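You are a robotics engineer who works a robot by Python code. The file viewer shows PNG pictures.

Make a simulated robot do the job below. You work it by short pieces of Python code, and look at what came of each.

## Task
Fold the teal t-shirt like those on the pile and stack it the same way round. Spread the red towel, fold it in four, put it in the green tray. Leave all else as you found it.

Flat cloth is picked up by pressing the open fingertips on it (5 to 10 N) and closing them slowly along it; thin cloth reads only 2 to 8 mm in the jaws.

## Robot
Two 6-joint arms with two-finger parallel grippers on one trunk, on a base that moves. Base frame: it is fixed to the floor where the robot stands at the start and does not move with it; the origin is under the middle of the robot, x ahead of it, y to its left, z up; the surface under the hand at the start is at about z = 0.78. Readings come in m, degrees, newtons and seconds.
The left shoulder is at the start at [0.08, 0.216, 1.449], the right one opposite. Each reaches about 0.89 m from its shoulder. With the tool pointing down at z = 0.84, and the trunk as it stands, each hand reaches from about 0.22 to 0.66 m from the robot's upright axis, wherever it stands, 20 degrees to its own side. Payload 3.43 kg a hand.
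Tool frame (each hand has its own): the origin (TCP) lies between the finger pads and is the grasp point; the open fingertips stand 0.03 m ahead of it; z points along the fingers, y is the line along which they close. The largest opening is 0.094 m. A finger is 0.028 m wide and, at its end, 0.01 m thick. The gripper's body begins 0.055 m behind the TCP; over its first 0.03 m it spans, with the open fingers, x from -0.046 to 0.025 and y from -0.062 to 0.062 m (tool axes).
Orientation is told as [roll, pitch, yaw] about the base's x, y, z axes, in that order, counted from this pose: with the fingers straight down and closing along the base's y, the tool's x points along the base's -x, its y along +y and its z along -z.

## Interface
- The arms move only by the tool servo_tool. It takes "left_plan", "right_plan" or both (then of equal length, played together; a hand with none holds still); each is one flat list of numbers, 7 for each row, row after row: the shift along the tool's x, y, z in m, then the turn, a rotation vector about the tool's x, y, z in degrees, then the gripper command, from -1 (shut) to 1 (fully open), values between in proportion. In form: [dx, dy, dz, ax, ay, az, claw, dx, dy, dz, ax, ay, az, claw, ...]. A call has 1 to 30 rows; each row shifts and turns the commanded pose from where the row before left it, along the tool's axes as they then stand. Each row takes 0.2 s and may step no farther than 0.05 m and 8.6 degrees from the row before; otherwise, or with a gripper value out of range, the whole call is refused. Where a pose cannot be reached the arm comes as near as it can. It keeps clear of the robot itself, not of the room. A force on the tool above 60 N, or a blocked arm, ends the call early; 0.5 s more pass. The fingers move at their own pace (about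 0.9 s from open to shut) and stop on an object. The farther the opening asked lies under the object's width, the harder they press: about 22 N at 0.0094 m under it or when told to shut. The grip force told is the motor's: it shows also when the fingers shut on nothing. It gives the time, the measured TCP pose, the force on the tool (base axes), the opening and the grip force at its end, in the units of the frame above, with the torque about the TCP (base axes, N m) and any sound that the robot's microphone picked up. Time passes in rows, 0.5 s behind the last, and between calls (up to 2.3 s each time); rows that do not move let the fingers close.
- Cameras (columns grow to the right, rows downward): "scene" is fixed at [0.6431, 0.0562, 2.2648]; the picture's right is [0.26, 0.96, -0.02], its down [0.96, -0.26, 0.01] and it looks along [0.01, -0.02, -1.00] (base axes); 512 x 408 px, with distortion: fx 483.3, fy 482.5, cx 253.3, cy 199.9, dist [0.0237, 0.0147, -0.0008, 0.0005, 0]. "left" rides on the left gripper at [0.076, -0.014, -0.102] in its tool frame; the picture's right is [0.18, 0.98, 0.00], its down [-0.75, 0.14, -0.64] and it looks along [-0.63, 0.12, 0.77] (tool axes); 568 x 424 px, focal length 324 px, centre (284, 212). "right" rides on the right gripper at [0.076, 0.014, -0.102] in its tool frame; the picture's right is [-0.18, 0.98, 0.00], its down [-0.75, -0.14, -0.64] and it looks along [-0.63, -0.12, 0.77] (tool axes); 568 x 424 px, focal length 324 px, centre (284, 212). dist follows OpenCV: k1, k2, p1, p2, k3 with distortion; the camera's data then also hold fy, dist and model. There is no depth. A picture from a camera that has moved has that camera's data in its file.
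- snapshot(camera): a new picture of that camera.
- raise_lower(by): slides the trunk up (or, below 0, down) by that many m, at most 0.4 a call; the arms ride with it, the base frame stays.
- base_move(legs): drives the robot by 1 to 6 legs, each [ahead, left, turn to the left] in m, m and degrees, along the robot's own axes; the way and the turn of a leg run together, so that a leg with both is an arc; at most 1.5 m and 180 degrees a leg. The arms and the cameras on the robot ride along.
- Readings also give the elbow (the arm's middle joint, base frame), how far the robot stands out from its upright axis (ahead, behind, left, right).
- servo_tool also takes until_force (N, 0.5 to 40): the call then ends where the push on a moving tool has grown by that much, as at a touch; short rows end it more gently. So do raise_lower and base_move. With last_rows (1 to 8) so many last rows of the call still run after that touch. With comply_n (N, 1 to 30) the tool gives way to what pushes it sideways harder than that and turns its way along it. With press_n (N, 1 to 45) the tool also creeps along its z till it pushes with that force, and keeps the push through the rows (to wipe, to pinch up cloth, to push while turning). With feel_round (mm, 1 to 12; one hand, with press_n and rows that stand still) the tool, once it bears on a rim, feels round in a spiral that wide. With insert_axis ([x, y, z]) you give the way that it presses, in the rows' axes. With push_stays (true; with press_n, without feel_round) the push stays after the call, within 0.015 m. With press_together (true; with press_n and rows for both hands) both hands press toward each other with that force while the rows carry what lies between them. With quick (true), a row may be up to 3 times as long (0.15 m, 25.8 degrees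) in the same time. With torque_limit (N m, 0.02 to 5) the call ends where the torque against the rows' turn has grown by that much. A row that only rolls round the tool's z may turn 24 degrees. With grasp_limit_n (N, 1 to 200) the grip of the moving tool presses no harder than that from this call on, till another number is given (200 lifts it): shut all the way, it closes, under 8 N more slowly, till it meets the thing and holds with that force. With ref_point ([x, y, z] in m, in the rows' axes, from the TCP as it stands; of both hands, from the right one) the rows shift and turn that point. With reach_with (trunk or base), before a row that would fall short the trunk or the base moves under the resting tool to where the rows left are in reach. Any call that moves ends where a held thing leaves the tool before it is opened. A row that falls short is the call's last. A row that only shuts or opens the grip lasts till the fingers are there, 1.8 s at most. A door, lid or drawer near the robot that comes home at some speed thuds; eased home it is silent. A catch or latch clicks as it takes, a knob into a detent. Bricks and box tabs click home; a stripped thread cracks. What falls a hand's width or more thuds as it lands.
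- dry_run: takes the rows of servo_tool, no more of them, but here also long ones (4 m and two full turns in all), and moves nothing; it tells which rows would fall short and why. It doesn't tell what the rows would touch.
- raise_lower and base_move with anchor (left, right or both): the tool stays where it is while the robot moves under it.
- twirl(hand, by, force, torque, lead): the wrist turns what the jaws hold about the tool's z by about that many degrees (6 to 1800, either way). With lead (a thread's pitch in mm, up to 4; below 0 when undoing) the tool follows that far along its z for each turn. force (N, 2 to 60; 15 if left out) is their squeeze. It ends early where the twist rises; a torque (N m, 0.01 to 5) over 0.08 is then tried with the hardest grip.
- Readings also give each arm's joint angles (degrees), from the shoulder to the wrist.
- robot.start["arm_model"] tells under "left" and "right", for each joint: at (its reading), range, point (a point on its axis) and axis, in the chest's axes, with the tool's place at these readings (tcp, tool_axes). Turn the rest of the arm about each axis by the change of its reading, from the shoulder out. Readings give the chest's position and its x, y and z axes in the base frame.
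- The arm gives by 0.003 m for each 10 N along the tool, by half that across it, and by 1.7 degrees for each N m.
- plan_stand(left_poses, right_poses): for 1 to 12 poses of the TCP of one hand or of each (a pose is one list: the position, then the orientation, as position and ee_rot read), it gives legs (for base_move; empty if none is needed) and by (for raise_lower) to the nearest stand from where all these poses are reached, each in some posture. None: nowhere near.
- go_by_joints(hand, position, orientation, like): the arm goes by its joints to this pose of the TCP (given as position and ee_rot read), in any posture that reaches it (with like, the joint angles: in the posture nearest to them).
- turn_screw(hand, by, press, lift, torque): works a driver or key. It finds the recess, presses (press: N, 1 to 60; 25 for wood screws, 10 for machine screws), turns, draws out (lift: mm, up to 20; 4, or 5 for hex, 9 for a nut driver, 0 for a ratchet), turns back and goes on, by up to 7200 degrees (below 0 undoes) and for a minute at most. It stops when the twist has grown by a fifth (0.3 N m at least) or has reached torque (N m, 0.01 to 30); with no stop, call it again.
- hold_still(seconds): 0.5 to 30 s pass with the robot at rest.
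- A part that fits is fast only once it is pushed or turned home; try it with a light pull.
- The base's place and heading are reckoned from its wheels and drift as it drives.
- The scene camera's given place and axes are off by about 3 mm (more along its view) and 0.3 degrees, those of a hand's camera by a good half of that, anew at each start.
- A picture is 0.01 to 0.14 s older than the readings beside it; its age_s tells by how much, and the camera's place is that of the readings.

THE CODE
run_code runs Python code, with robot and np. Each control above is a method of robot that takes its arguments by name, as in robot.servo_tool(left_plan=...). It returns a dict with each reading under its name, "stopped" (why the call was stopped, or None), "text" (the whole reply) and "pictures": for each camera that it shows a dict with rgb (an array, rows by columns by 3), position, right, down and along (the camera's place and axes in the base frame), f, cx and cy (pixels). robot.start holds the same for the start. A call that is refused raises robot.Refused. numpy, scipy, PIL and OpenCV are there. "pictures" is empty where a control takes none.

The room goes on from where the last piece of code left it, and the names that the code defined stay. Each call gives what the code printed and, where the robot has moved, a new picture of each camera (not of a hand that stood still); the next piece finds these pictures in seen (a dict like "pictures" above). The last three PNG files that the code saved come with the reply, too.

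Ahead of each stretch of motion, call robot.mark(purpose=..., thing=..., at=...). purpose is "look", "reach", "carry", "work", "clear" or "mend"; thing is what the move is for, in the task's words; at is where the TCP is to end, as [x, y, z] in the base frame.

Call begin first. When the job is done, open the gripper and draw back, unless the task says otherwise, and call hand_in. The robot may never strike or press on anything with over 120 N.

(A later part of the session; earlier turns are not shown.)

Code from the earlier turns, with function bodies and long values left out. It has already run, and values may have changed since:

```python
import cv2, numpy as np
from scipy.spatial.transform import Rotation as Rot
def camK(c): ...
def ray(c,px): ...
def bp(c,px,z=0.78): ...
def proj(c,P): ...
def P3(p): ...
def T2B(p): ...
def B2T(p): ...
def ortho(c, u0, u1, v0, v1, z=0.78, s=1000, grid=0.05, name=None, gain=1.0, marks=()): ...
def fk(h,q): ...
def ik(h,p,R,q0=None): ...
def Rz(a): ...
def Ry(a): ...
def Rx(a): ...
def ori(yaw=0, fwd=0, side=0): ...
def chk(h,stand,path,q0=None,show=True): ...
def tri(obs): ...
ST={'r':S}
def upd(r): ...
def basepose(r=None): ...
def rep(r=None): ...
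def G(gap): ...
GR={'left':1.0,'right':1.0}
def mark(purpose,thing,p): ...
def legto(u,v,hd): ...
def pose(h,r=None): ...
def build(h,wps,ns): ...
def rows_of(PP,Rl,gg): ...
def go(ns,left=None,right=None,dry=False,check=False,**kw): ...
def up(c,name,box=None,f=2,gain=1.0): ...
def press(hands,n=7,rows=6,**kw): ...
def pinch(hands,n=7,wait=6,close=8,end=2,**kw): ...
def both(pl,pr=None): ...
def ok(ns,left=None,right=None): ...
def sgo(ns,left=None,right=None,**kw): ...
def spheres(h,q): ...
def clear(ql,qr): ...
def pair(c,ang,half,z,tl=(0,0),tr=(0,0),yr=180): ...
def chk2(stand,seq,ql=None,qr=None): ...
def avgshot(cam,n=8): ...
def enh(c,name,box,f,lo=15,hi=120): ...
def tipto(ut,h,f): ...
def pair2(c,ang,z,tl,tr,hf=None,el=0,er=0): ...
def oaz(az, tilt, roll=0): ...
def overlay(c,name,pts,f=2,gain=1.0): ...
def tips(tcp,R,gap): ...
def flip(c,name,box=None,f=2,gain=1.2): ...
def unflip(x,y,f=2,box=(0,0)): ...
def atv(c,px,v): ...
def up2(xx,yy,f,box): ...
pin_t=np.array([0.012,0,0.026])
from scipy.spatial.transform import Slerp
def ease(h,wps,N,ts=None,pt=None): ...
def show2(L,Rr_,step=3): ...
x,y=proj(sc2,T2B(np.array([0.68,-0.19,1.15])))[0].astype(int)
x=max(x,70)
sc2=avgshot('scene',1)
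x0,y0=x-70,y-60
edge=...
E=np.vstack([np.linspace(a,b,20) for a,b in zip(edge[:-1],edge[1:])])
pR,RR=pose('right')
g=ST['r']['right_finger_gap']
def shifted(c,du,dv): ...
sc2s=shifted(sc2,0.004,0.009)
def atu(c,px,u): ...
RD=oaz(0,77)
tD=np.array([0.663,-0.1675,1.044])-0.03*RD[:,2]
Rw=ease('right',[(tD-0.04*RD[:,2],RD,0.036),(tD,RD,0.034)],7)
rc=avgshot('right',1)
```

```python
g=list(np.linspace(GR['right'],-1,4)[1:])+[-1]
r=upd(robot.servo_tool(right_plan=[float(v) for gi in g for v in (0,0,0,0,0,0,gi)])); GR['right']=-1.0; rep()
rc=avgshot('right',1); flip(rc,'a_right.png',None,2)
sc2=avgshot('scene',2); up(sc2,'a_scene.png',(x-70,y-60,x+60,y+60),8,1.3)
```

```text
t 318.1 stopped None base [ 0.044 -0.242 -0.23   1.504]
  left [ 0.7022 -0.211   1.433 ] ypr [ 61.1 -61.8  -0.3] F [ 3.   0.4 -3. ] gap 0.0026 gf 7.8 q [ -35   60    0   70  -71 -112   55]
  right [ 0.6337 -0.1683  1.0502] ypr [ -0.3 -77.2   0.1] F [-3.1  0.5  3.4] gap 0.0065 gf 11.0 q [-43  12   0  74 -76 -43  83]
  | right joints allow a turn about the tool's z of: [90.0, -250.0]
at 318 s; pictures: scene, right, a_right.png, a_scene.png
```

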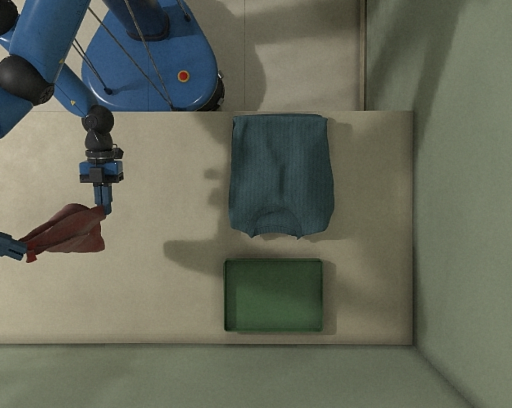

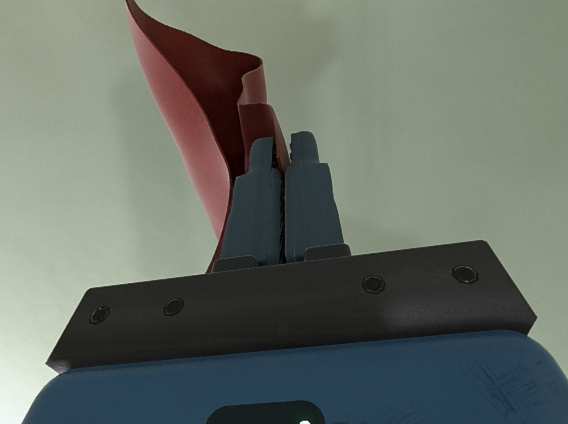

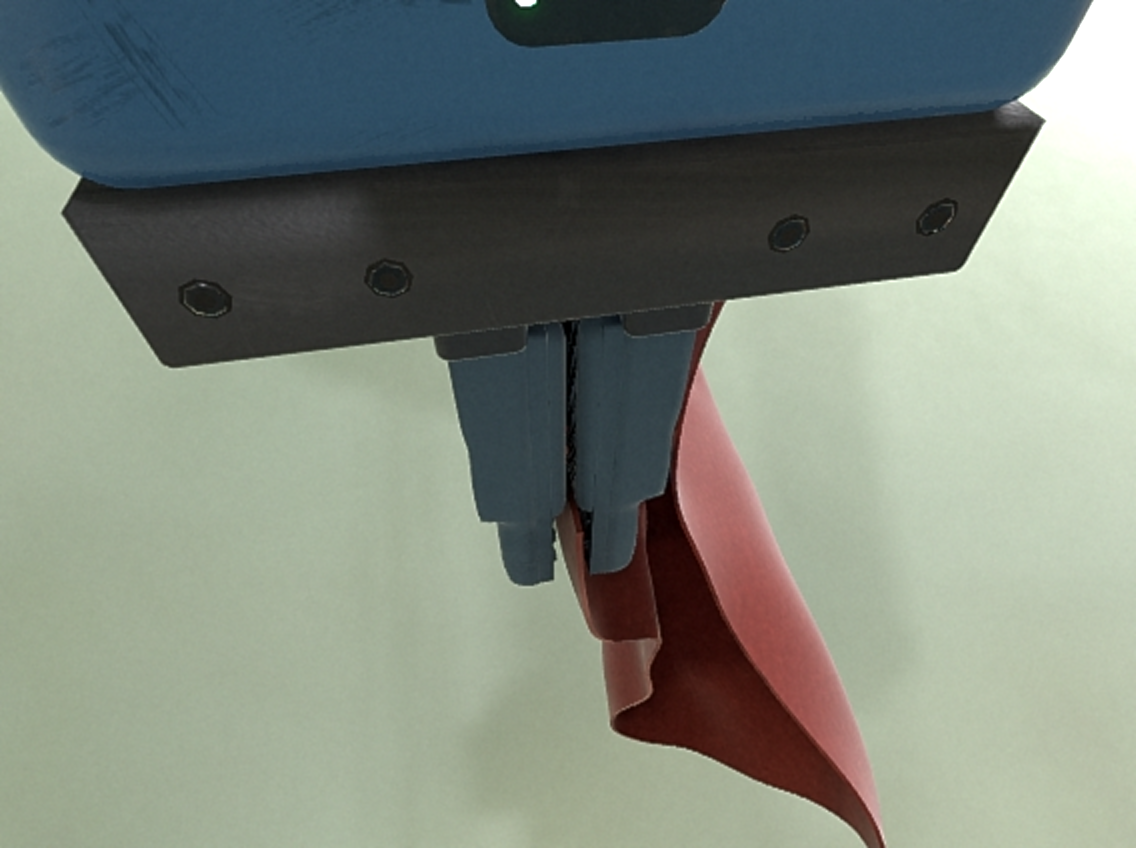

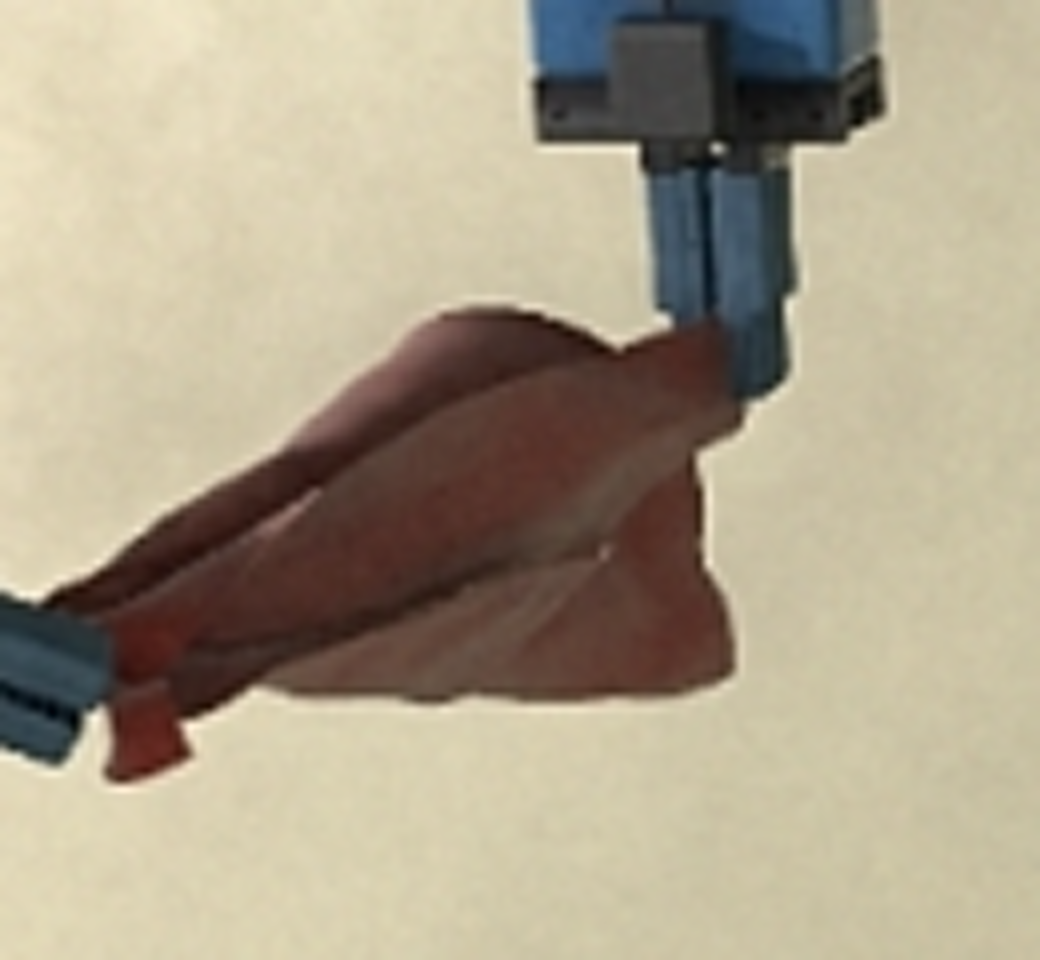

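```python
ub,vb,hd,zc=basepose(); qL=ST['r']['left_joint angles']; qR=ST['r']['right_joint angles']
pin_r=np.array([0,0,0.018])
pL,RL=pose('left'); pR,RR=pose('right'); A0=pL+RL@pin_t; D0=pR+RR@pin_r; print(A0,D0,np.linalg.norm(A0-D0))
for z in (1.50,1.44,1.40):
  print('trunk',z)
  for P,az,tl in [((0.68,-0.06,1.10),75,38),((0.68,-0.06,1.10),95,30),((0.66,-0.06,1.10),95,30),((0.68,-0.06,1.04),100,25),((0.55,-0.06,0.92),110,22),((0.43,-0.06,0.79),125,22),((0.43,-0.06,0.79),110,22)]:
    R=oaz(az,tl); chk('left',(ub,vb,hd,z),[(np.array(P)-R@pin_t,R)],qL)
  for P,f in [((0.68,-0.42,1.10),20),((0.55,-0.42,0.92),25),((0.42,-0.42,0.80),35),((0.42,-0.42,0.80),45)]:
    R=ori(90,f); chk('right',(ub,vb,hd,z),[(np.array(P)-R@pin_r,R)],[0,10,0,90,0,-90,-90])
```

```text
[ 0.71064474 -0.19597693  1.41013821] [ 0.65128457 -0.16839786  1.04621213] 0.36976536129406395
trunk 1.5
left [ 0.678 -0.066  1.128] [ -17   34   75  -40 -106   80] 
left [ 0.68  -0.063  1.129] [ -14   41   65  -31 -114   98] 
left [ 0.66  -0.063  1.129] [ -14   37   73  -32 -115   96] ERR 0.002 1.8
left [ 0.68  -0.06   1.069] [ -12   40   57  -24 -106  107] 
left [ 0.55  -0.059  0.949] [ -13   18   74  -19 -103  120] 
left [ 0.429 -0.059  0.819] [-15   5  66 -14 -89 143] 
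left [ 0.43  -0.059  0.819] [-17   3  69 -17 -86 131] 
right [ 0.674 -0.42   1.117] [ -5  25  94  -2 -99 -86] 
right [ 0.542 -0.42   0.936] [ -7  -3  97  -3 -69 -83] 
right [ 0.41  -0.42   0.815] [-13 -22  87 -14 -32 -68] 
right [ 0.407 -0.42   0.813] [-15 -23  82 -36 -18 -45] 
trunk 1.44
left [ 0.678 -0.066  1.128] [ -17   37   81  -42 -113   74] 
left [ 0.68  -0.063  1.129] [ -15   40   77  -37 -115   91] ERR 0.007 8.2
left [ 0.66  -0.063  1.129] [ -16   35   85  -38 -115   90] ERR 0.008 11.4
left [ 0.68  -0.06   1.069] [ -12   42   66  -26 -115  102] 
left [ 0.55  -0.059  0.949] [ -13   18   85  -20 -114  117] 
left [ 0.429 -0.059  0.819] [ -15    2   82  -14 -101  140] 
left [ 0.43  -0.059  0.819] [-17   0  84 -17 -98 127] 
right [ 0.674 -0.42   1.117] [  -5   29   99   -2 -108  -86] 
right [ 0.542 -0.42   0.936] [ -7  -3 108  -3 -80 -84] 
right [ 0.41  -0.42   0.815] [-13 -26 101 -11 -42 -72] 
right [ 0.407 -0.42   0.813] [-15 -28  98 -24 -27 -58] 
trunk 1.4
left [ 0.678 -0.066  1.128] [ -17   39   85  -44 -115   69] ERR 0.002 2.5
left [ 0.68  -0.063  1.129] [ -16   40   83  -41 -115   87] ERR 0.009 13.9
left [ 0.66  -0.063  1.129] [ -17   35   90  -43 -115   85] ERR 0.010 16.8
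left [ 0.68  -0.06   1.069] [ -13   40   75  -30 -115   98] ERR 0.007 7.3
left [ 0.55  -0.059  0.949] [ -13   16   95  -22 -115  114] ERR 0.004 6.0
left [ 0.429 -0.059  0.819] [ -15    1   90  -15 -108  138] 
left [ 0.43  -0.059  0.819] [ -17   -1   93  -18 -105  125] 
right [ 0.674 -0.42   1.117] [  -5   33  101   -2 -114  -86] 
right [ 0.542 -0.42   0.936] [ -7  -2 114  -3 -87 -84] 
right [ 0.41  -0.42   0.815] [-13 -28 110 -10 -48 -73] 
right [ 0.407 -0.42   0.813] [-15 -31 107 -19 -34 -63]
at 318 s; pictures: none, as the robot has not moved
```

```python
N=22
d0=(A0-D0)/np.linalg.norm(A0-D0); d1=np.array([0,1.0,0]); m0=(A0+D0)/2; m1=np.array([0.67,-0.24,1.10])
RL1=oaz(80,38); RR1=ori(90,20)
om=np.arccos(d0@d1); Lw=[]; Rw=[]
SL=Slerp([0,1],Rot.from_matrix([RL,RL1])); SR=Slerp([0,1],Rot.from_matrix([RR,RR1]))
for i in range(1,N+1):
    xx=i/N; s=xx-0.5*np.sin(2*np.pi*xx)/(2*np.pi); s=min(s,1.0)
    d=(np.sin((1-s)*om)*d0+np.sin(s*om)*d1)/np.sin(om)
    dist=0.369+(0.36-0.369)*s-0.02*np.sin(np.pi*s)
    m=m0+(m1-m0)*s+np.array([0,0,0.012*np.sin(np.pi*s)])
    Rl=SL(s).as_matrix(); Rr=SR(s).as_matrix()
    Lw.append((m+d*dist/2-Rl@pin_t,Rl)); Rw.append((m-d*dist/2-Rr@pin_r,Rr))
show2(Lw,Rw)
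mark('work','red towel',Lw[-1][0])
sgo([1]*N,left=Lw,right=Rw)
sc2=avgshot('scene',1); up(sc2,'a_scene.png',(0,130,200,300),5,1.3)
```

```text
0 [ 0.702 -0.205  1.43 ] [ -34   59   72  -70 -112   55]  [ 0.634 -0.177  1.049] [-42  11  76 -73 -42  78]  clr 0.141
3 [ 0.701 -0.184  1.419] [ -32   57   74  -69 -113   55]  [ 0.634 -0.209  1.046] [-37   6  83 -59 -36  56]  clr 0.133
6 [ 0.699 -0.153  1.394] [ -29   54   78  -66 -115   55]  [ 0.635 -0.256  1.048] [-28   2  93 -29 -35  15]  clr 0.124
9 [ 0.694 -0.116  1.347] [ -25   48   82  -61 -115   59] ERR [ 0.64  -0.314  1.058] [-16   3 100  -2 -49 -28]  clr 0.150
12 [ 0.686 -0.087  1.281] [ -21   43   83  -54 -115   65] ERR [ 0.647 -0.364  1.075] [ -8   8 103   6 -70 -54]  clr 0.149
15 [ 0.679 -0.071  1.213] [ -19   38   81  -47 -114   73]  [ 0.654 -0.397  1.093] [ -5  15 101   5 -86 -70]  clr 0.142
18 [ 0.673 -0.066  1.162] [ -18   36   77  -43 -111   80]  [ 0.66  -0.413  1.107] [ -4  20  98   2 -94 -80]  clr 0.142
21 [ 0.669 -0.066  1.128] [ -17   34   74  -40 -109   84]  [ 0.664 -0.42   1.117] [ -5  23  96  -2 -99 -86]  clr 0.144
21 [ 0.669 -0.066  1.128] [ -17   34   74  -40 -109   84]  [ 0.664 -0.42   1.117] [ -5  23  96  -2 -99 -86]  clr 0.144
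left hand would fall short: row 9 (row 9: joint 5 at its end (1 is at the shoulder); short by 0.019 m and 2.0 degrees; another posture of the arm reaches the last pose; with reach_with the robot looks for a place from which the rows are in reach)
Traceback (most recent call last):
  File "code101", line 15, in <module>
    sgo([1]*N,left=Lw,right=Rw)
    ~~~^^^^^^^^^^^^^^^^^^^^^^^^
  File "code21", line 14, in sgo
    if not ok(ns,left,right): raise RuntimeError('not run')
                              ^^^^^^^^^^^^^^^^^^^^^^^^^^^^^
RuntimeError: not run
at 318 s; pictures: scene
```

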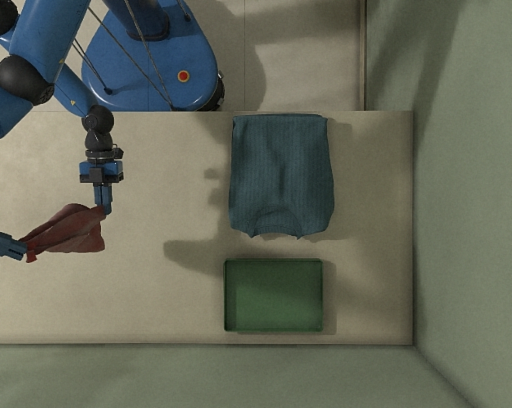

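```python
SL=Slerp([0,0.5,1],Rot.from_matrix([RL,oaz(61,53),RL1])); Lw=[]; Rw=[]
for i in range(1,N+1):
    xx=i/N; s=xx-0.5*np.sin(2*np.pi*xx)/(2*np.pi); s=min(s,1.0)
    d=(np.sin((1-s)*om)*d0+np.sin(s*om)*d1)/np.sin(om)
    dist=0.369+(0.36-0.369)*s-0.02*np.sin(np.pi*s)
    m=m0+(m1-m0)*s+np.array([0,0,0.012*np.sin(np.pi*s)])
    Rl=SL(s).as_matrix(); Rr=SR(s).as_matrix()
    Lw.append((m+d*dist/2-Rl@pin_t,Rl)); Rw.append((m-d*dist/2-Rr@pin_r,Rr))
show2(Lw,Rw)
mark('work','red towel',Lw[-1][0])
sgo([1]*N,left=Lw,right=Rw)
sc2=avgshot('scene',1); up(sc2,'a_scene.png',(0,130,200,300),5,1.3)
```

```text
0 [ 0.702 -0.205  1.43 ] [ -34   59   72  -70 -112   54]  [ 0.634 -0.177  1.049] [-42  11  76 -73 -42  78]  clr 0.140
3 [ 0.701 -0.184  1.419] [ -32   56   76  -69 -112   53]  [ 0.634 -0.209  1.046] [-37   6  83 -59 -36  56]  clr 0.127
6 [ 0.698 -0.153  1.394] [ -29   52   82  -66 -112   51]  [ 0.635 -0.256  1.048] [-28   2  93 -29 -35  15]  clr 0.116
9 [ 0.692 -0.117  1.347] [ -26   45   88  -61 -112   52]  [ 0.64  -0.314  1.058] [-16   3 100  -2 -49 -28]  clr 0.147
12 [ 0.685 -0.087  1.28 ] [ -22   40   87  -54 -112   59]  [ 0.647 -0.364  1.075] [ -8   8 103   6 -70 -54]  clr 0.146
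15 [ 0.678 -0.071  1.213] [ -19   37   83  -48 -112   70]  [ 0.654 -0.397  1.093] [ -5  15 101   5 -86 -70]  clr 0.139
18 [ 0.673 -0.066  1.162] [ -18   35   78  -43 -110   79]  [ 0.66  -0.413  1.107] [ -4  20  98   2 -94 -80]  clr 0.141
21 [ 0.669 -0.066  1.128] [ -17   34   74  -40 -109   84]  [ 0.664 -0.42   1.117] [ -5  23  96  -2 -99 -86]  clr 0.144
21 [ 0.669 -0.066  1.128] [ -17   34   74  -40 -109   84]  [ 0.664 -0.42   1.117] [ -5  23  96  -2 -99 -86]  clr 0.144
t 323.1 stopped None base [ 0.044 -0.242 -0.23   1.504]
  left [ 0.6675 -0.0664  1.1282] ypr [ 80.2 -37.9  -0.1] F [ 2.  -0.7 -0.4] gap 0.0026 gf 7.6 q [ -18   34    0   75  -40 -109   84]
  right [ 0.6647 -0.4203  1.1166] ypr [ 90.    0.  -19.8] F [-1.4  0.5  2.1] gap 0.0064 gf 10.5 q [  -4   23    0   96   -2 -100  -86]
  | left joints allow a turn about the tool's z of: [250.0, -80.0]
  | right joints allow a turn about the tool's z of: [250.0, -80.0]
at 323 s; pictures: scene, right, left, a_scene.png
```

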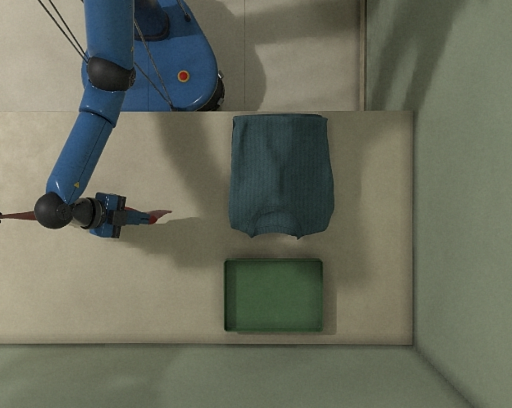

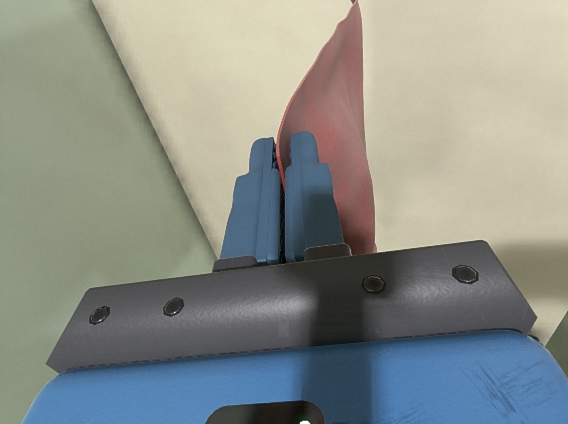

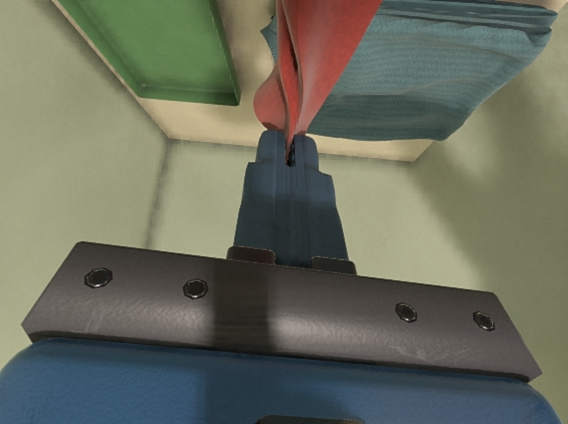

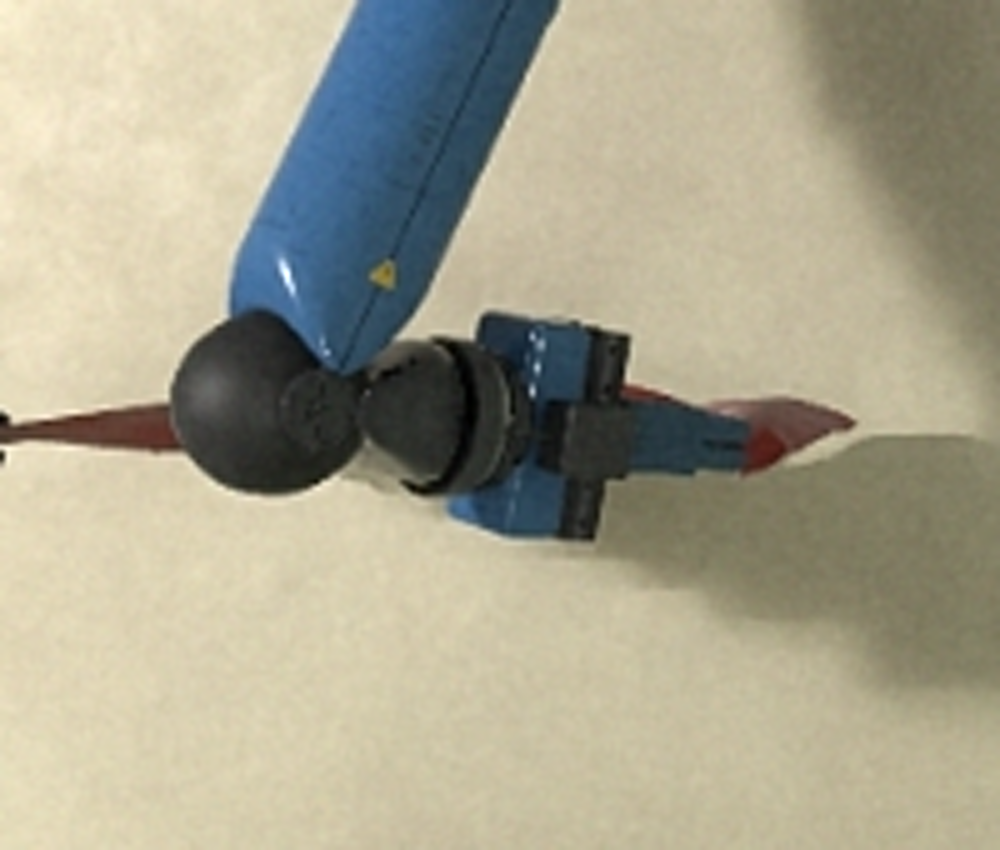

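```python
path=[(0.688,1.065),(0.672,1.025),(0.60,0.955),(0.51,0.865),(0.45,0.812),(0.425,0.796)]
ts=[0.12,0.24,0.48,0.76,0.93,1.0]
LR=[oaz(82,36),oaz(86,33),oaz(96,28),oaz(110,24),oaz(118,22),oaz(120,22)]
RRs=[ori(90,20),ori(90,20),ori(90,24),ori(90,29),ori(90,32),ori(90,33)]
N=24
Lw=ease('left',[((u+0.002,-0.0575,z-(0.006 if z<0.82 else 0)),R) for (u,z),R in zip(path,LR)],N,ts,pin_t)
Rw=ease('right',[((u-0.004,-0.4225,z+(0.008 if z<0.82 else 0.002)),R) for (u,z),R in zip(path,RRs)],N,ts,pin_r)
show2(Lw,Rw)
mark('work','red towel',Lw[-1][0])
sgo([1]*N,left=Lw,right=Rw)
sc2=avgshot('scene',3); ortho(sc2,0.30,0.80,-0.55,0.10,0.785,1600,0.05,'a_ortho.png',1.3)
```

```text
0 [ 0.673 -0.066  1.124] [ -17   35   72  -40 -108   85]  [ 0.668 -0.421  1.112] [ -5  24  94  -2 -98 -86]  clr 0.146
3 [ 0.687 -0.064  1.104] [ -16   37   65  -38 -104   89]  [ 0.677 -0.422  1.094] [ -4  24  91  -1 -95 -86]  clr 0.151
6 [ 0.681 -0.062  1.067] [ -15   37   60  -34 -101   95]  [ 0.669 -0.422  1.057] [ -4  21  88  -1 -89 -86]  clr 0.153
9 [ 0.639 -0.06   1.016] [ -15   30   63  -30 -101  102]  [ 0.626 -0.422  1.006] [ -5  12  92  -2 -81 -85]  clr 0.159
12 [ 0.575 -0.058  0.957] [ -15   21   68  -25 -100  113]  [ 0.561 -0.422  0.946] [ -6  -1  95  -3 -69 -84]  clr 0.171
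15 [ 0.515 -0.057  0.897] [-14  14  69 -20 -96 124]  [ 0.501 -0.422  0.886] [ -7 -10  93  -4 -54 -81]  clr 0.188
18 [ 0.468 -0.057  0.849] [-15   9  67 -17 -91 133]  [ 0.453 -0.422  0.847] [ -9 -17  90  -7 -43 -77]  clr 0.201
21 [ 0.439 -0.056  0.826] [-15   6  66 -16 -88 137]  [ 0.424 -0.422  0.827] [-11 -20  88  -9 -37 -74]  clr 0.207
23 [ 0.426 -0.056  0.819] [-16   4  67 -15 -87 139]  [ 0.411 -0.422  0.819] [-12 -21  87 -11 -34 -71]  clr 0.209
t 328.9 stopped None base [ 0.044 -0.242 -0.23   1.504]
  left [ 0.4254 -0.0555  0.8191] ypr [119.9 -22.2  -0.2] F [ 1.2 -2.3  0. ] gap 0.0026 gf 7.4 q [-16   4   0  67 -15 -88 139]
  right [ 0.4108 -0.4211  0.8189] ypr [ 89.9   0.  -33.1] F [0.5 1.7 2.4] gap 0.0064 gf 10.6 q [-11 -21   0  87 -11 -34 -72]
  | left joints allow a turn about the tool's z of: [310.0, -30.0]
  | right joints allow a turn about the tool's z of: [240.0, -100.0]
at 329 s; pictures: scene, right, left, a_ortho.png
```

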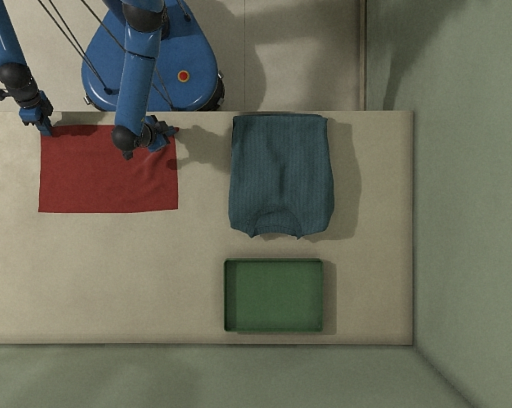

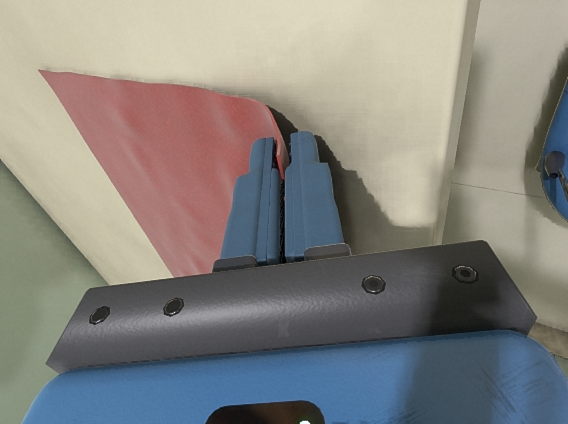

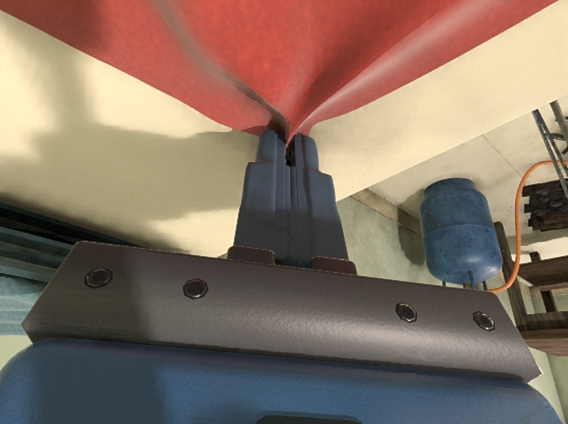

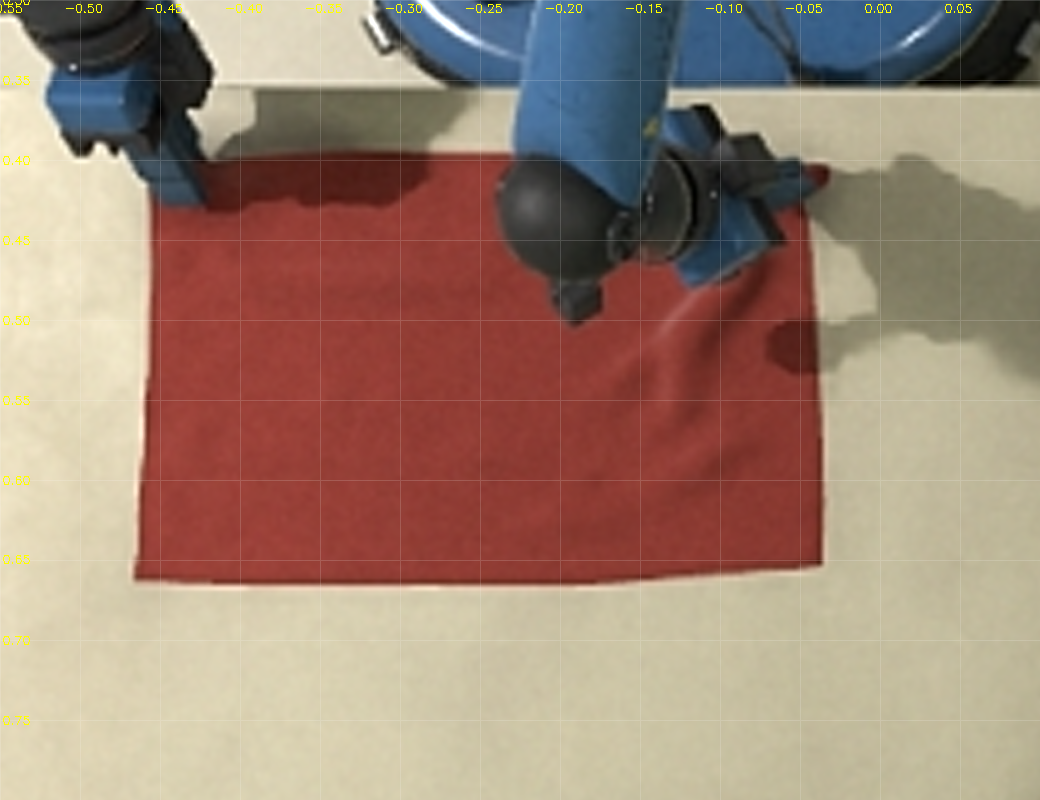

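```python
ub,vb,hd,zc=basepose()
def pr(v,z,near,un=0.435,uf=0.635,ln=20,lf=0,side=0,yf=0):
    Rn=Rx(side)@ori(0,ln); Rf=Rx(side)@ori(yf,lf)
    n=(np.array([un,v,z])-0.028*Rn[:,2],Rn); f=(np.array([uf,v,z])-0.028*Rf[:,2],Rf)
    return (n,f) if near=='left' else (f,n)
for near in ('left','right'):
  for zc_ in (1.45,1.42):
    print(near,zc_)
    seq=[(zc_,pr(-0.24,0.785,near,ln=15,lf=8)),(zc_,pr(-0.30,0.92,near,ln=20,lf=10)),(zc_,pr(-0.35,1.02,near,ln=26,lf=14)),(zc_,pr(-0.24,0.90,near,ln=20,lf=10)),(zc_,pr(-0.135,0.795,near,ln=15,lf=8,side=15))]
    chk2((ub,vb,hd),seq,[-20,0,0,100,0,-80,0],[-20,0,0,100,0,-80,0])
```

```text
left 1.45
1.45 [ 0.428 -0.24   0.812] [-40  -3  86 -10 -72  43]  [ 0.631 -0.24   0.813] [-25  42  18  -4 -53  27]  clr 0.051
1.45 [ 0.425 -0.3    0.946] [-50   1 105 -15 -92  47]  [ 0.63  -0.3    0.948] [-19  23  76  -3 -90  18]  clr -0.009
1.45 [ 0.423 -0.35   1.045] [ -57    9  112  -22 -105   48]  [ 0.628 -0.35   1.047] [ -14   22   96   -3 -105   12]  clr -0.050
1.45 [ 0.425 -0.24   0.926] [-43  -6 109 -13 -88  42]  [ 0.63  -0.24   0.928] [-25  28  66  -4 -85  25]  clr 0.017
1.45 [ 0.428 -0.142  0.821] [-33  -7  91 -21 -79  35]  [ 0.631 -0.142  0.822] [-29  45  12  13 -40  22] ERR clr 0.040
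left 1.42
1.42 [ 0.428 -0.24   0.812] [-40  -4  92 -10 -77  42]  [ 0.631 -0.24   0.813] [-25  34  40  -4 -67  26]  clr 0.042
1.42 [ 0.425 -0.3    0.946] [-50   2 109 -15 -98  46]  [ 0.63  -0.3    0.948] [-19  24  81  -3 -95  18]  clr -0.012
1.42 [ 0.423 -0.35   1.045] [ -57   11  115  -23 -110   46]  [ 0.628 -0.35   1.047] [ -14   24   99   -3 -109   12]  clr -0.065
1.42 [ 0.425 -0.24   0.926] [-43  -6 114 -13 -93  40]  [ 0.63  -0.24   0.928] [-25  28  72  -4 -90  24]  clr 0.014
1.42 [ 0.428 -0.142  0.821] [-33  -8  97 -21 -84  33]  [ 0.631 -0.142  0.822] [-29  42  26  11 -54  24]  clr 0.051
right 1.45
1.45 [ 0.631 -0.24   0.813] [-24  39  24  -4 -56  26]  [ 0.428 -0.24   0.812] [-41  -2  85 -10 -72  43]  clr 0.051
1.45 [ 0.63  -0.3    0.948] [-30  32  62  -5 -85  30]  [ 0.425 -0.3    0.946] [-34 -11 117 -11 -89  33]  clr 0.036
1.45 [ 0.628 -0.35   1.047] [-35  36  72  -8 -97  34]  [ 0.423 -0.35   1.045] [-27 -14 137 -12 -99  23]  clr 0.026
1.45 [ 0.63  -0.24   0.928] [-24  27  67  -4 -85  24]  [ 0.425 -0.24   0.926] [-43  -6 108 -14 -88  42]  clr 0.015
1.45 [ 0.631 -0.142  0.822] [-19  31  39 -18 -68  25]  [ 0.428 -0.142  0.821] [-47   3  80  -1 -62  49]  clr 0.040
right 1.42
1.42 [ 0.631 -0.24   0.813] [-24  33  42  -4 -67  25]  [ 0.428 -0.24   0.812] [-41  -3  92 -10 -77  42]  clr 0.039
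1.42 [ 0.63  -0.3    0.948] [-30  32  67  -5 -91  30]  [ 0.425 -0.3    0.946] [-34 -10 122 -11 -95  32]  clr 0.034
1.42 [ 0.628 -0.35   1.047] [ -35   38   75   -8 -101   33]  [ 0.423 -0.35   1.045] [ -27  -11  140  -12 -105   22]  clr 0.016
1.42 [ 0.63  -0.24   0.928] [-24  27  73  -4 -90  24]  [ 0.425 -0.24   0.926] [-43  -5 113 -14 -93  41]  clr 0.013
1.42 [ 0.631 -0.142  0.822] [-19  28  50 -17 -76  22]  [ 0.428 -0.142  0.821] [-47   2  86  -1 -67  49]  clr 0.018
at 329 s; pictures: none, as the robot has not moved
```

```python
kw=dict(un=0.43,uf=0.64)
for zc_ in (1.44,1.42):
    seq=[(zc_,pr(-0.24,0.785,'right',ln=20,lf=6,**kw)),(zc_,pr(-0.27,0.86,'right',ln=22,lf=5,**kw)),(zc_,pr(-0.32,0.94,'right',ln=25,lf=6,**kw)),(zc_,pr(-0.38,1.03,'right',ln=28,lf=10,**kw)),(zc_,pr(-0.28,0.92,'right',ln=26,lf=5,**kw)),(zc_,pr(-0.22,0.85,'right',ln=23,lf=4,side=5,**kw)),(zc_,pr(-0.165,0.795,'right',ln=20,lf=4,side=10,**kw)),(zc_,pr(-0.165,0.795,'right',ln=20,lf=4,side=-15,**kw))]
    chk2((ub,vb,hd),seq,[-20,0,0,100,0,-80,0],[-20,0,0,100,0,-80,0]); print()
```

```text
1.44 [ 0.637 -0.24   0.813] [-23  43  19  -3 -56  25]  [ 0.42  -0.24   0.811] [-44  -5  89 -15 -70  47]  clr 0.074
1.44 [ 0.638 -0.27   0.888] [-26  36  47  -2 -79  27]  [ 0.42  -0.27   0.886] [-41 -11 107 -14 -80  41]  clr 0.057
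1.44 [ 0.637 -0.32   0.968] [-31  38  57  -3 -90  31]  [ 0.418 -0.32   0.965] [-34 -16 125 -13 -88  31]  clr 0.062
1.44 [ 0.635 -0.38   1.058] [-36  44  63  -6 -99  35]  [ 0.417 -0.38   1.055] [-22 -17 142 -10 -99  18]  clr 0.046
1.44 [ 0.638 -0.28   0.948] [-27  35  60  -2 -90  27]  [ 0.418 -0.28   0.945] [-41 -13 119 -17 -86  39]  clr 0.051
1.44 [ 0.638 -0.222  0.878] [-23  34  48  -6 -81  24]  [ 0.419 -0.222  0.876] [-46  -8 102 -13 -75  48]  clr 0.052
1.44 [ 0.638 -0.17   0.823] [-19  37  32 -12 -69  24]  [ 0.42  -0.17   0.821] [-48  -1  86  -9 -64  53]  clr 0.074
1.44 [ 0.638 -0.158  0.822] [ -9  29  44  15 -68   4]  [ 0.42  -0.158  0.82 ] [-57  12  69 -25 -83  58]  clr 0.039

1.42 [ 0.637 -0.24   0.813] [-23  37  35  -3 -66  24]  [ 0.42  -0.24   0.811] [-44  -6  93 -14 -73  46]  clr 0.070
1.42 [ 0.638 -0.27   0.888] [-26  35  53  -2 -83  26]  [ 0.42  -0.27   0.886] [-41 -11 111 -14 -83  40]  clr 0.048
1.42 [ 0.637 -0.32   0.968] [-31  38  61  -3 -94  31]  [ 0.418 -0.32   0.965] [-34 -15 128 -13 -92  30]  clr 0.054
1.42 [ 0.635 -0.38   1.058] [ -36   45   65   -6 -101   35]  [ 0.417 -0.38   1.055] [ -22  -14  144  -10 -103   17]  clr 0.040
1.42 [ 0.638 -0.28   0.948] [-27  35  63  -2 -94  27]  [ 0.418 -0.28   0.945] [-41 -12 122 -17 -89  38]  clr 0.048
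1.42 [ 0.638 -0.222  0.878] [-23  33  54  -6 -85  23]  [ 0.419 -0.222  0.876] [-46  -8 106 -13 -78  47]  clr 0.041
1.42 [ 0.638 -0.17   0.823] [-19  34  42 -11 -75  22]  [ 0.42  -0.17   0.821] [-48  -2  90  -9 -68  52]  clr 0.054
1.42 [ 0.638 -0.158  0.822] [ -9  28  51  15 -73   6]  [ 0.42  -0.158  0.82 ] [-57  11  74 -25 -86  56]  clr 0.019
at 329 s; pictures: none, as the robot has not moved
```

```python
pL,RL=pose('left'); pR,RR=pose('right')
mark('clear','red towel',pL+[0,0,0.04])
sgo([4],left=[(pL+[0,0,-0.002],RL,0.036)],right=[(pR,RR,0.024)])
lpre,rpre=pr(-0.24,0.90,'right',ln=20,lf=6,**kw)
N=24
Lw=ease('left',[(pL+[0.003,-0.005,0.04],RL,0.036),((0.54,-0.14,0.92),ori(60,8,8),0.036),(*lpre,0.036)],N,[0.14,0.58,1])
Rw=ease('right',[(pR-0.035*RR[:,2],RR,0.028),((0.405,-0.36,0.91),ori(48,25),0.036),(*rpre,0.036)],N,[0.14,0.58,1])
show2(Lw,Rw)
mark('reach','red towel',(0.637,-0.24,0.813))
sgo([1]*N,left=Lw,right=Rw)
sc2=avgshot('scene',4); ortho(sc2,0.30,0.80,-0.55,0.10,0.782,1600,0.05,'a_ortho.png',1.3)
```

```text
t 335.9 stopped None base [ 0.044 -0.242 -0.23   1.504]
  left [ 0.4262 -0.0554  0.8165] ypr [120.3 -22.2  -0.2] F [ 1.9 -1.6 -1.6] gap 0.0361 gf 0.1 q [-16   5   0  66 -15 -87 140]
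  right [ 0.411  -0.4212  0.8194] ypr [ 89.9   0.  -33. ] F [-0.5  1.3  2.2] gap 0.0244 gf 0.0 q [-11 -21   0  87 -10 -34 -72]
  | left joints allow a turn about the tool's z of: [310.0, -30.0]
  | right joints allow a turn about the tool's z of: [240.0, -100.0]
0 [ 0.426 -0.056  0.822] [-16   4  68 -15 -88 139]  [ 0.408 -0.421  0.823] [-12 -22  88 -12 -35 -70]  clr 0.210
3 [ 0.427 -0.058  0.845] [-16   3  74 -15 -93 138]  [ 0.396 -0.421  0.838] [-13 -24  93 -12 -37 -70]  clr 0.212
6 [ 0.434 -0.065  0.871] [-17   1  81 -16 -95 129]  [ 0.392 -0.419  0.859] [-14 -26  99 -12 -42 -64]  clr 0.197
9 [ 0.475 -0.094  0.9  ] [-19   3  85 -15 -93 108]  [ 0.397 -0.399  0.887] [-20 -25 104 -12 -53 -43]  clr 0.151
12 [ 0.537 -0.137  0.919] [-20   9  82 -11 -87  82]  [ 0.405 -0.363  0.909] [-26 -21 107 -12 -64 -20]  clr 0.104
15 [ 0.58  -0.177  0.925] [-21  17  72  -7 -83  57]  [ 0.411 -0.32   0.919] [-34 -16 106 -14 -71   8]  clr 0.070
18 [ 0.611 -0.21   0.927] [-22  25  61  -5 -80  39]  [ 0.416 -0.28   0.925] [-40 -11 103 -14 -76  28]  clr 0.061
21 [ 0.629 -0.231  0.928] [-23  30  52  -3 -77  29]  [ 0.419 -0.253  0.926] [-43  -8 101 -14 -78  40]  clr 0.052
23 [ 0.637 -0.24   0.928] [-23  33  47  -2 -75  24]  [ 0.42  -0.24   0.926] [-44  -6  99 -14 -78  45]  clr 0.048
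left step too long 0.026866946226229607 9.340717015507925
Traceback (most recent call last):
  File "code106", line 10, in <module>
    sgo([1]*N,left=Lw,right=Rw)
    ~~~^^^^^^^^^^^^^^^^^^^^^^^^
  File "code21", line 14, in sgo
    if not ok(ns,left,right): raise RuntimeError('not run')
                              ^^^^^^^^^^^^^^^^^^^^^^^^^^^^^
RuntimeError: not run
at 336 s; pictures: scene, right, left
```

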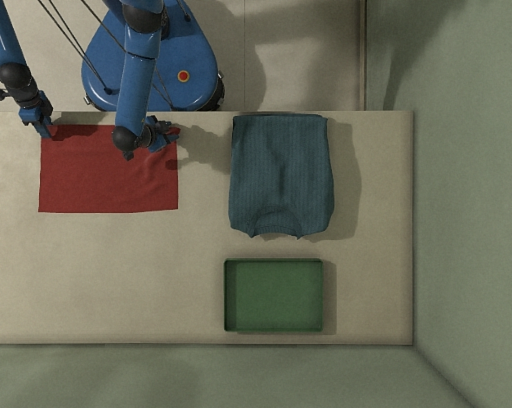

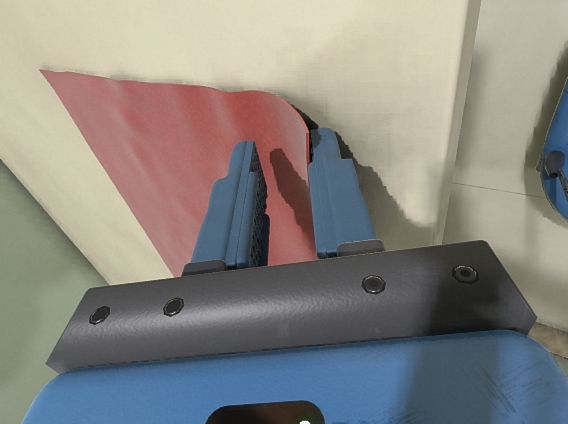

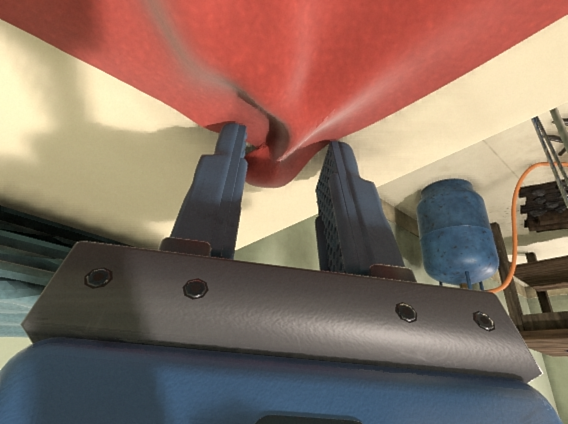

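```python
N=27
Lw=ease('left',[(pL+[0.003,-0.005,0.04],RL,0.036),((0.54,-0.14,0.92),ori(60,8,8),0.036),(*lpre,0.036)],N,[0.14,0.58,1])
Rw=ease('right',[(pR-0.035*RR[:,2],RR,0.028),((0.405,-0.36,0.91),ori(48,25),0.036),(*rpre,0.036)],N,[0.14,0.58,1])
mark('reach','red towel',(0.637,-0.24,0.813))
sgo([1]*N,left=Lw,right=Rw)
sc2=avgshot('scene',4); ortho(sc2,0.30,0.80,-0.55,0.10,0.782,1600,0.05,'a_ortho.png',1.3)
```

```text
t 341.8 stopped None base [ 0.044 -0.242 -0.23   1.504]
  left [ 0.6365 -0.2403  0.9282] ypr [-0.1 -6.  -0.3] F [-0.5 -0.1 -0.8] gap 0.0361 gf 0.0 q [-24  33   0  48  -2 -75  24]
  right [ 0.4195 -0.24    0.9257] ypr [  0.1 -20.   -0.1] F [-1.4 -0.4  2.2] gap 0.0345 gf 0.0 q [-44  -7   0 100 -14 -78  45]
  | left joints allow a turn about the tool's z of: [190.0, -140.0]
  | right joints allow a turn about the tool's z of: [120.0, -210.0]
at 342 s; pictures: scene, right, left, a_ortho.png
```

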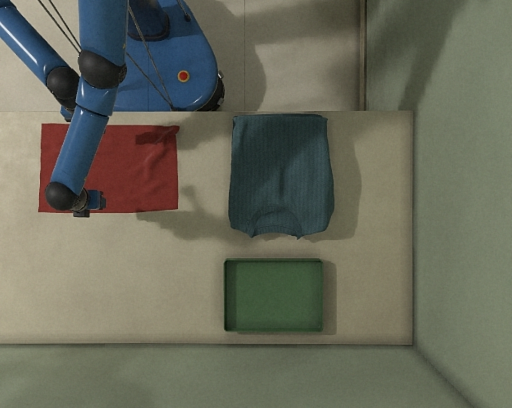

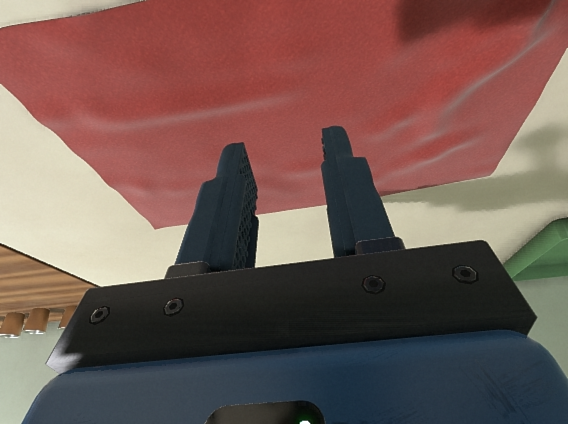

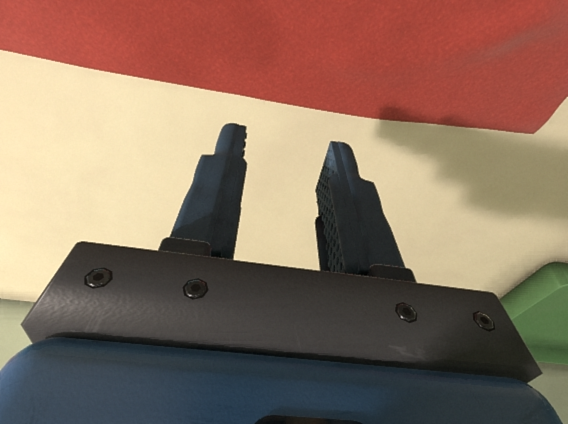

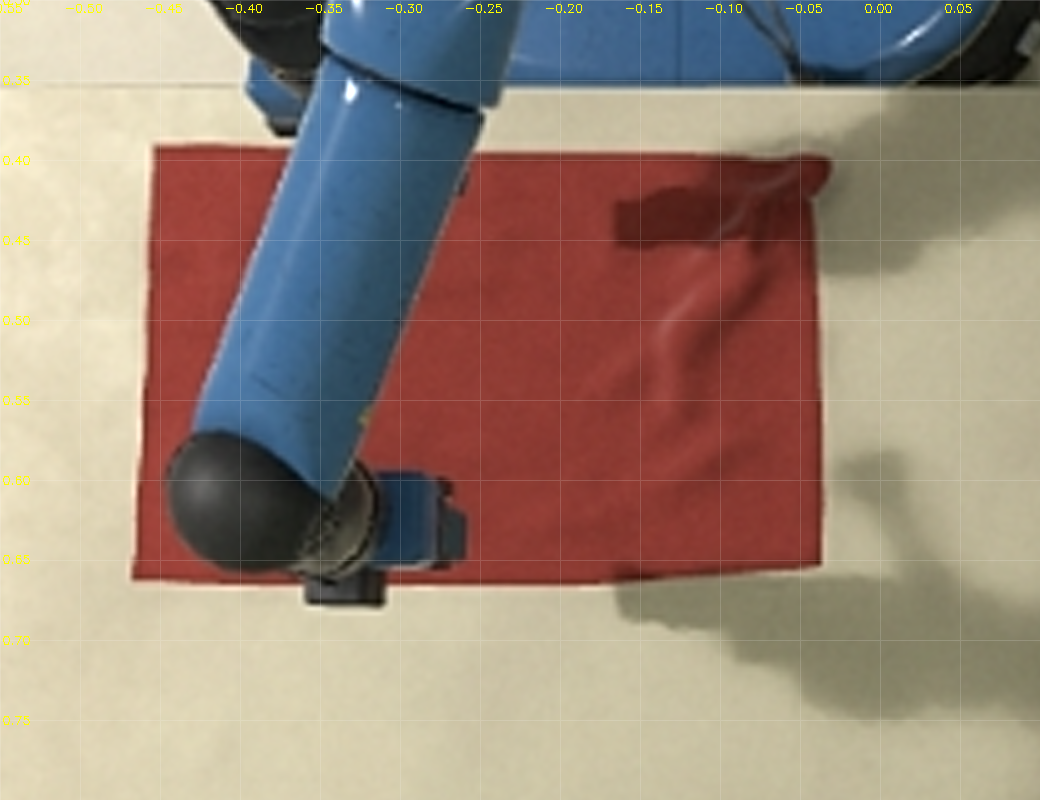

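```python
lc=avgshot('left',3); rc=avgshot('right',3)
print('R: C,B',B2T(bp(rc,[(155.5,228.5),(493,176.5),(0,28),(140,1),(0,84)],0.782)).round(4))
print('L: B, far edge',B2T(bp(lc,[(534,133.5),(290,104),(0,49)],0.782)).round(4))
ortho(rc,0.35,0.72,-0.52,0.02,0.782,1800,0.05,'a_r.png',1.0)
ortho(lc,0.35,0.72,-0.52,0.02,0.782,1800,0.05,'a_l.png',1.0)
```

```text
R: C,B [[ 0.6709 -0.4533  0.782 ]
 [ 0.6609 -0.0226  0.782 ]
 [ 0.3995 -0.4102  0.782 ]
 [ 0.4023 -0.317   0.782 ]
 [ 0.4342 -0.4465  0.782 ]]
L: B, far edge [[ 0.6595 -0.029   0.782 ]
 [ 0.6733 -0.234   0.782 ]
 [ 0.6725 -0.4464  0.782 ]]
at 342 s; pictures: a_r.png, a_l.png
```

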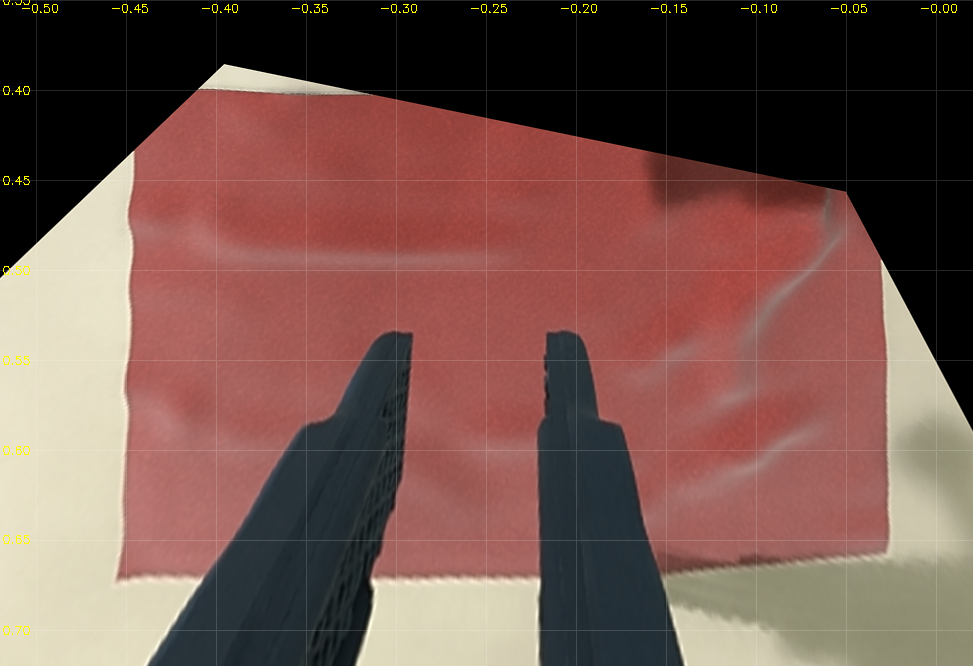

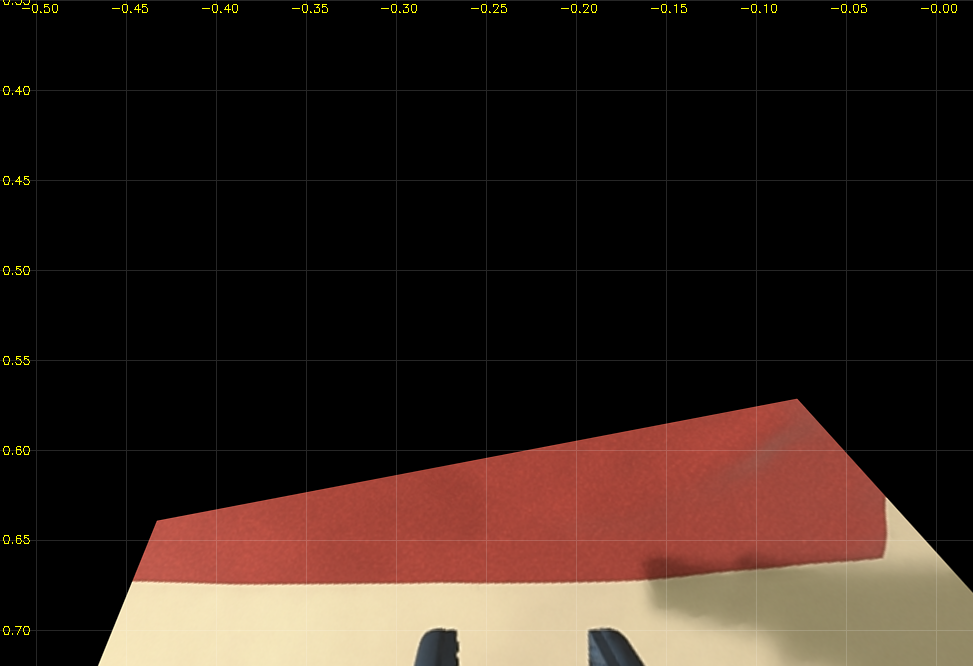

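```python
Rn=ori(-2,18); Rf=ori(-2,5)
tn=np.array([0.440,-0.231,0.785]); tf=np.array([0.641,-0.240,0.783])
mark('reach','red towel',tf-0.03*Rf[:,2])
upd(robot.raise_lower(by=-0.07))
sgo([4],left=[(tf-0.03*Rf[:,2]+[0,0,0.008],Rf,0.036)],right=[(tn-0.03*Rn[:,2]+[-0.002,0,0.008],Rn,0.036)])
pinch(['left','right'],n=7,wait=5,close=7,end=1)
sc2=avgshot('scene',4); ortho(sc2,0.30,0.80,-0.55,0.10,0.782,1600,0.05,'a_ortho.png',1.3)
```

```text
t 344.6 stopped None base [ 0.044 -0.242 -0.23   1.435]
  left [ 0.6383 -0.2394  0.8209] ypr [-1.8 -4.8  0.2] F [-0.  -0.2 -0.9] gap 0.0361 gf 0.1 q [-23  40   0  28  -2 -63  23]
  right [ 0.4281 -0.2307  0.8217] ypr [ -1.8 -18.    1. ] F [-2.   0.4  1.3] gap 0.0345 gf 0.2 q [-43  -4   0  91 -12 -74  46]
  | left joints allow a turn about the tool's z of: [190.0, -150.0]
  | right joints allow a turn about the tool's z of: [120.0, -210.0]
t 345.7 stopped None base [ 0.044 -0.242 -0.23   1.435]
  left [ 0.6391 -0.2396  0.8122] ypr [-1.8 -5.   0.1] F [1.5 0.1 2.1] gap 0.0361 gf 0.0 q [-23  46   0  14  -2 -55  23]
  right [ 0.4289 -0.2307  0.818 ] ypr [ -1.8 -18.    1. ] F [-2.3  0.3  0.8] gap 0.0345 gf 0.1 q [-43  -4   0  90 -12 -73  46]
  | left hand out of reach, approached as far as the arm can: row 4 (row 4: the arm is stretched; short by 0.0 m and 0.0 degrees)
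  | left joints allow a turn about the tool's z of: [10.0, -10.0]
  | right joints allow a turn about the tool's z of: [120.0, -210.0]
at 346 s; pictures: scene, right, left, a_ortho.png
```

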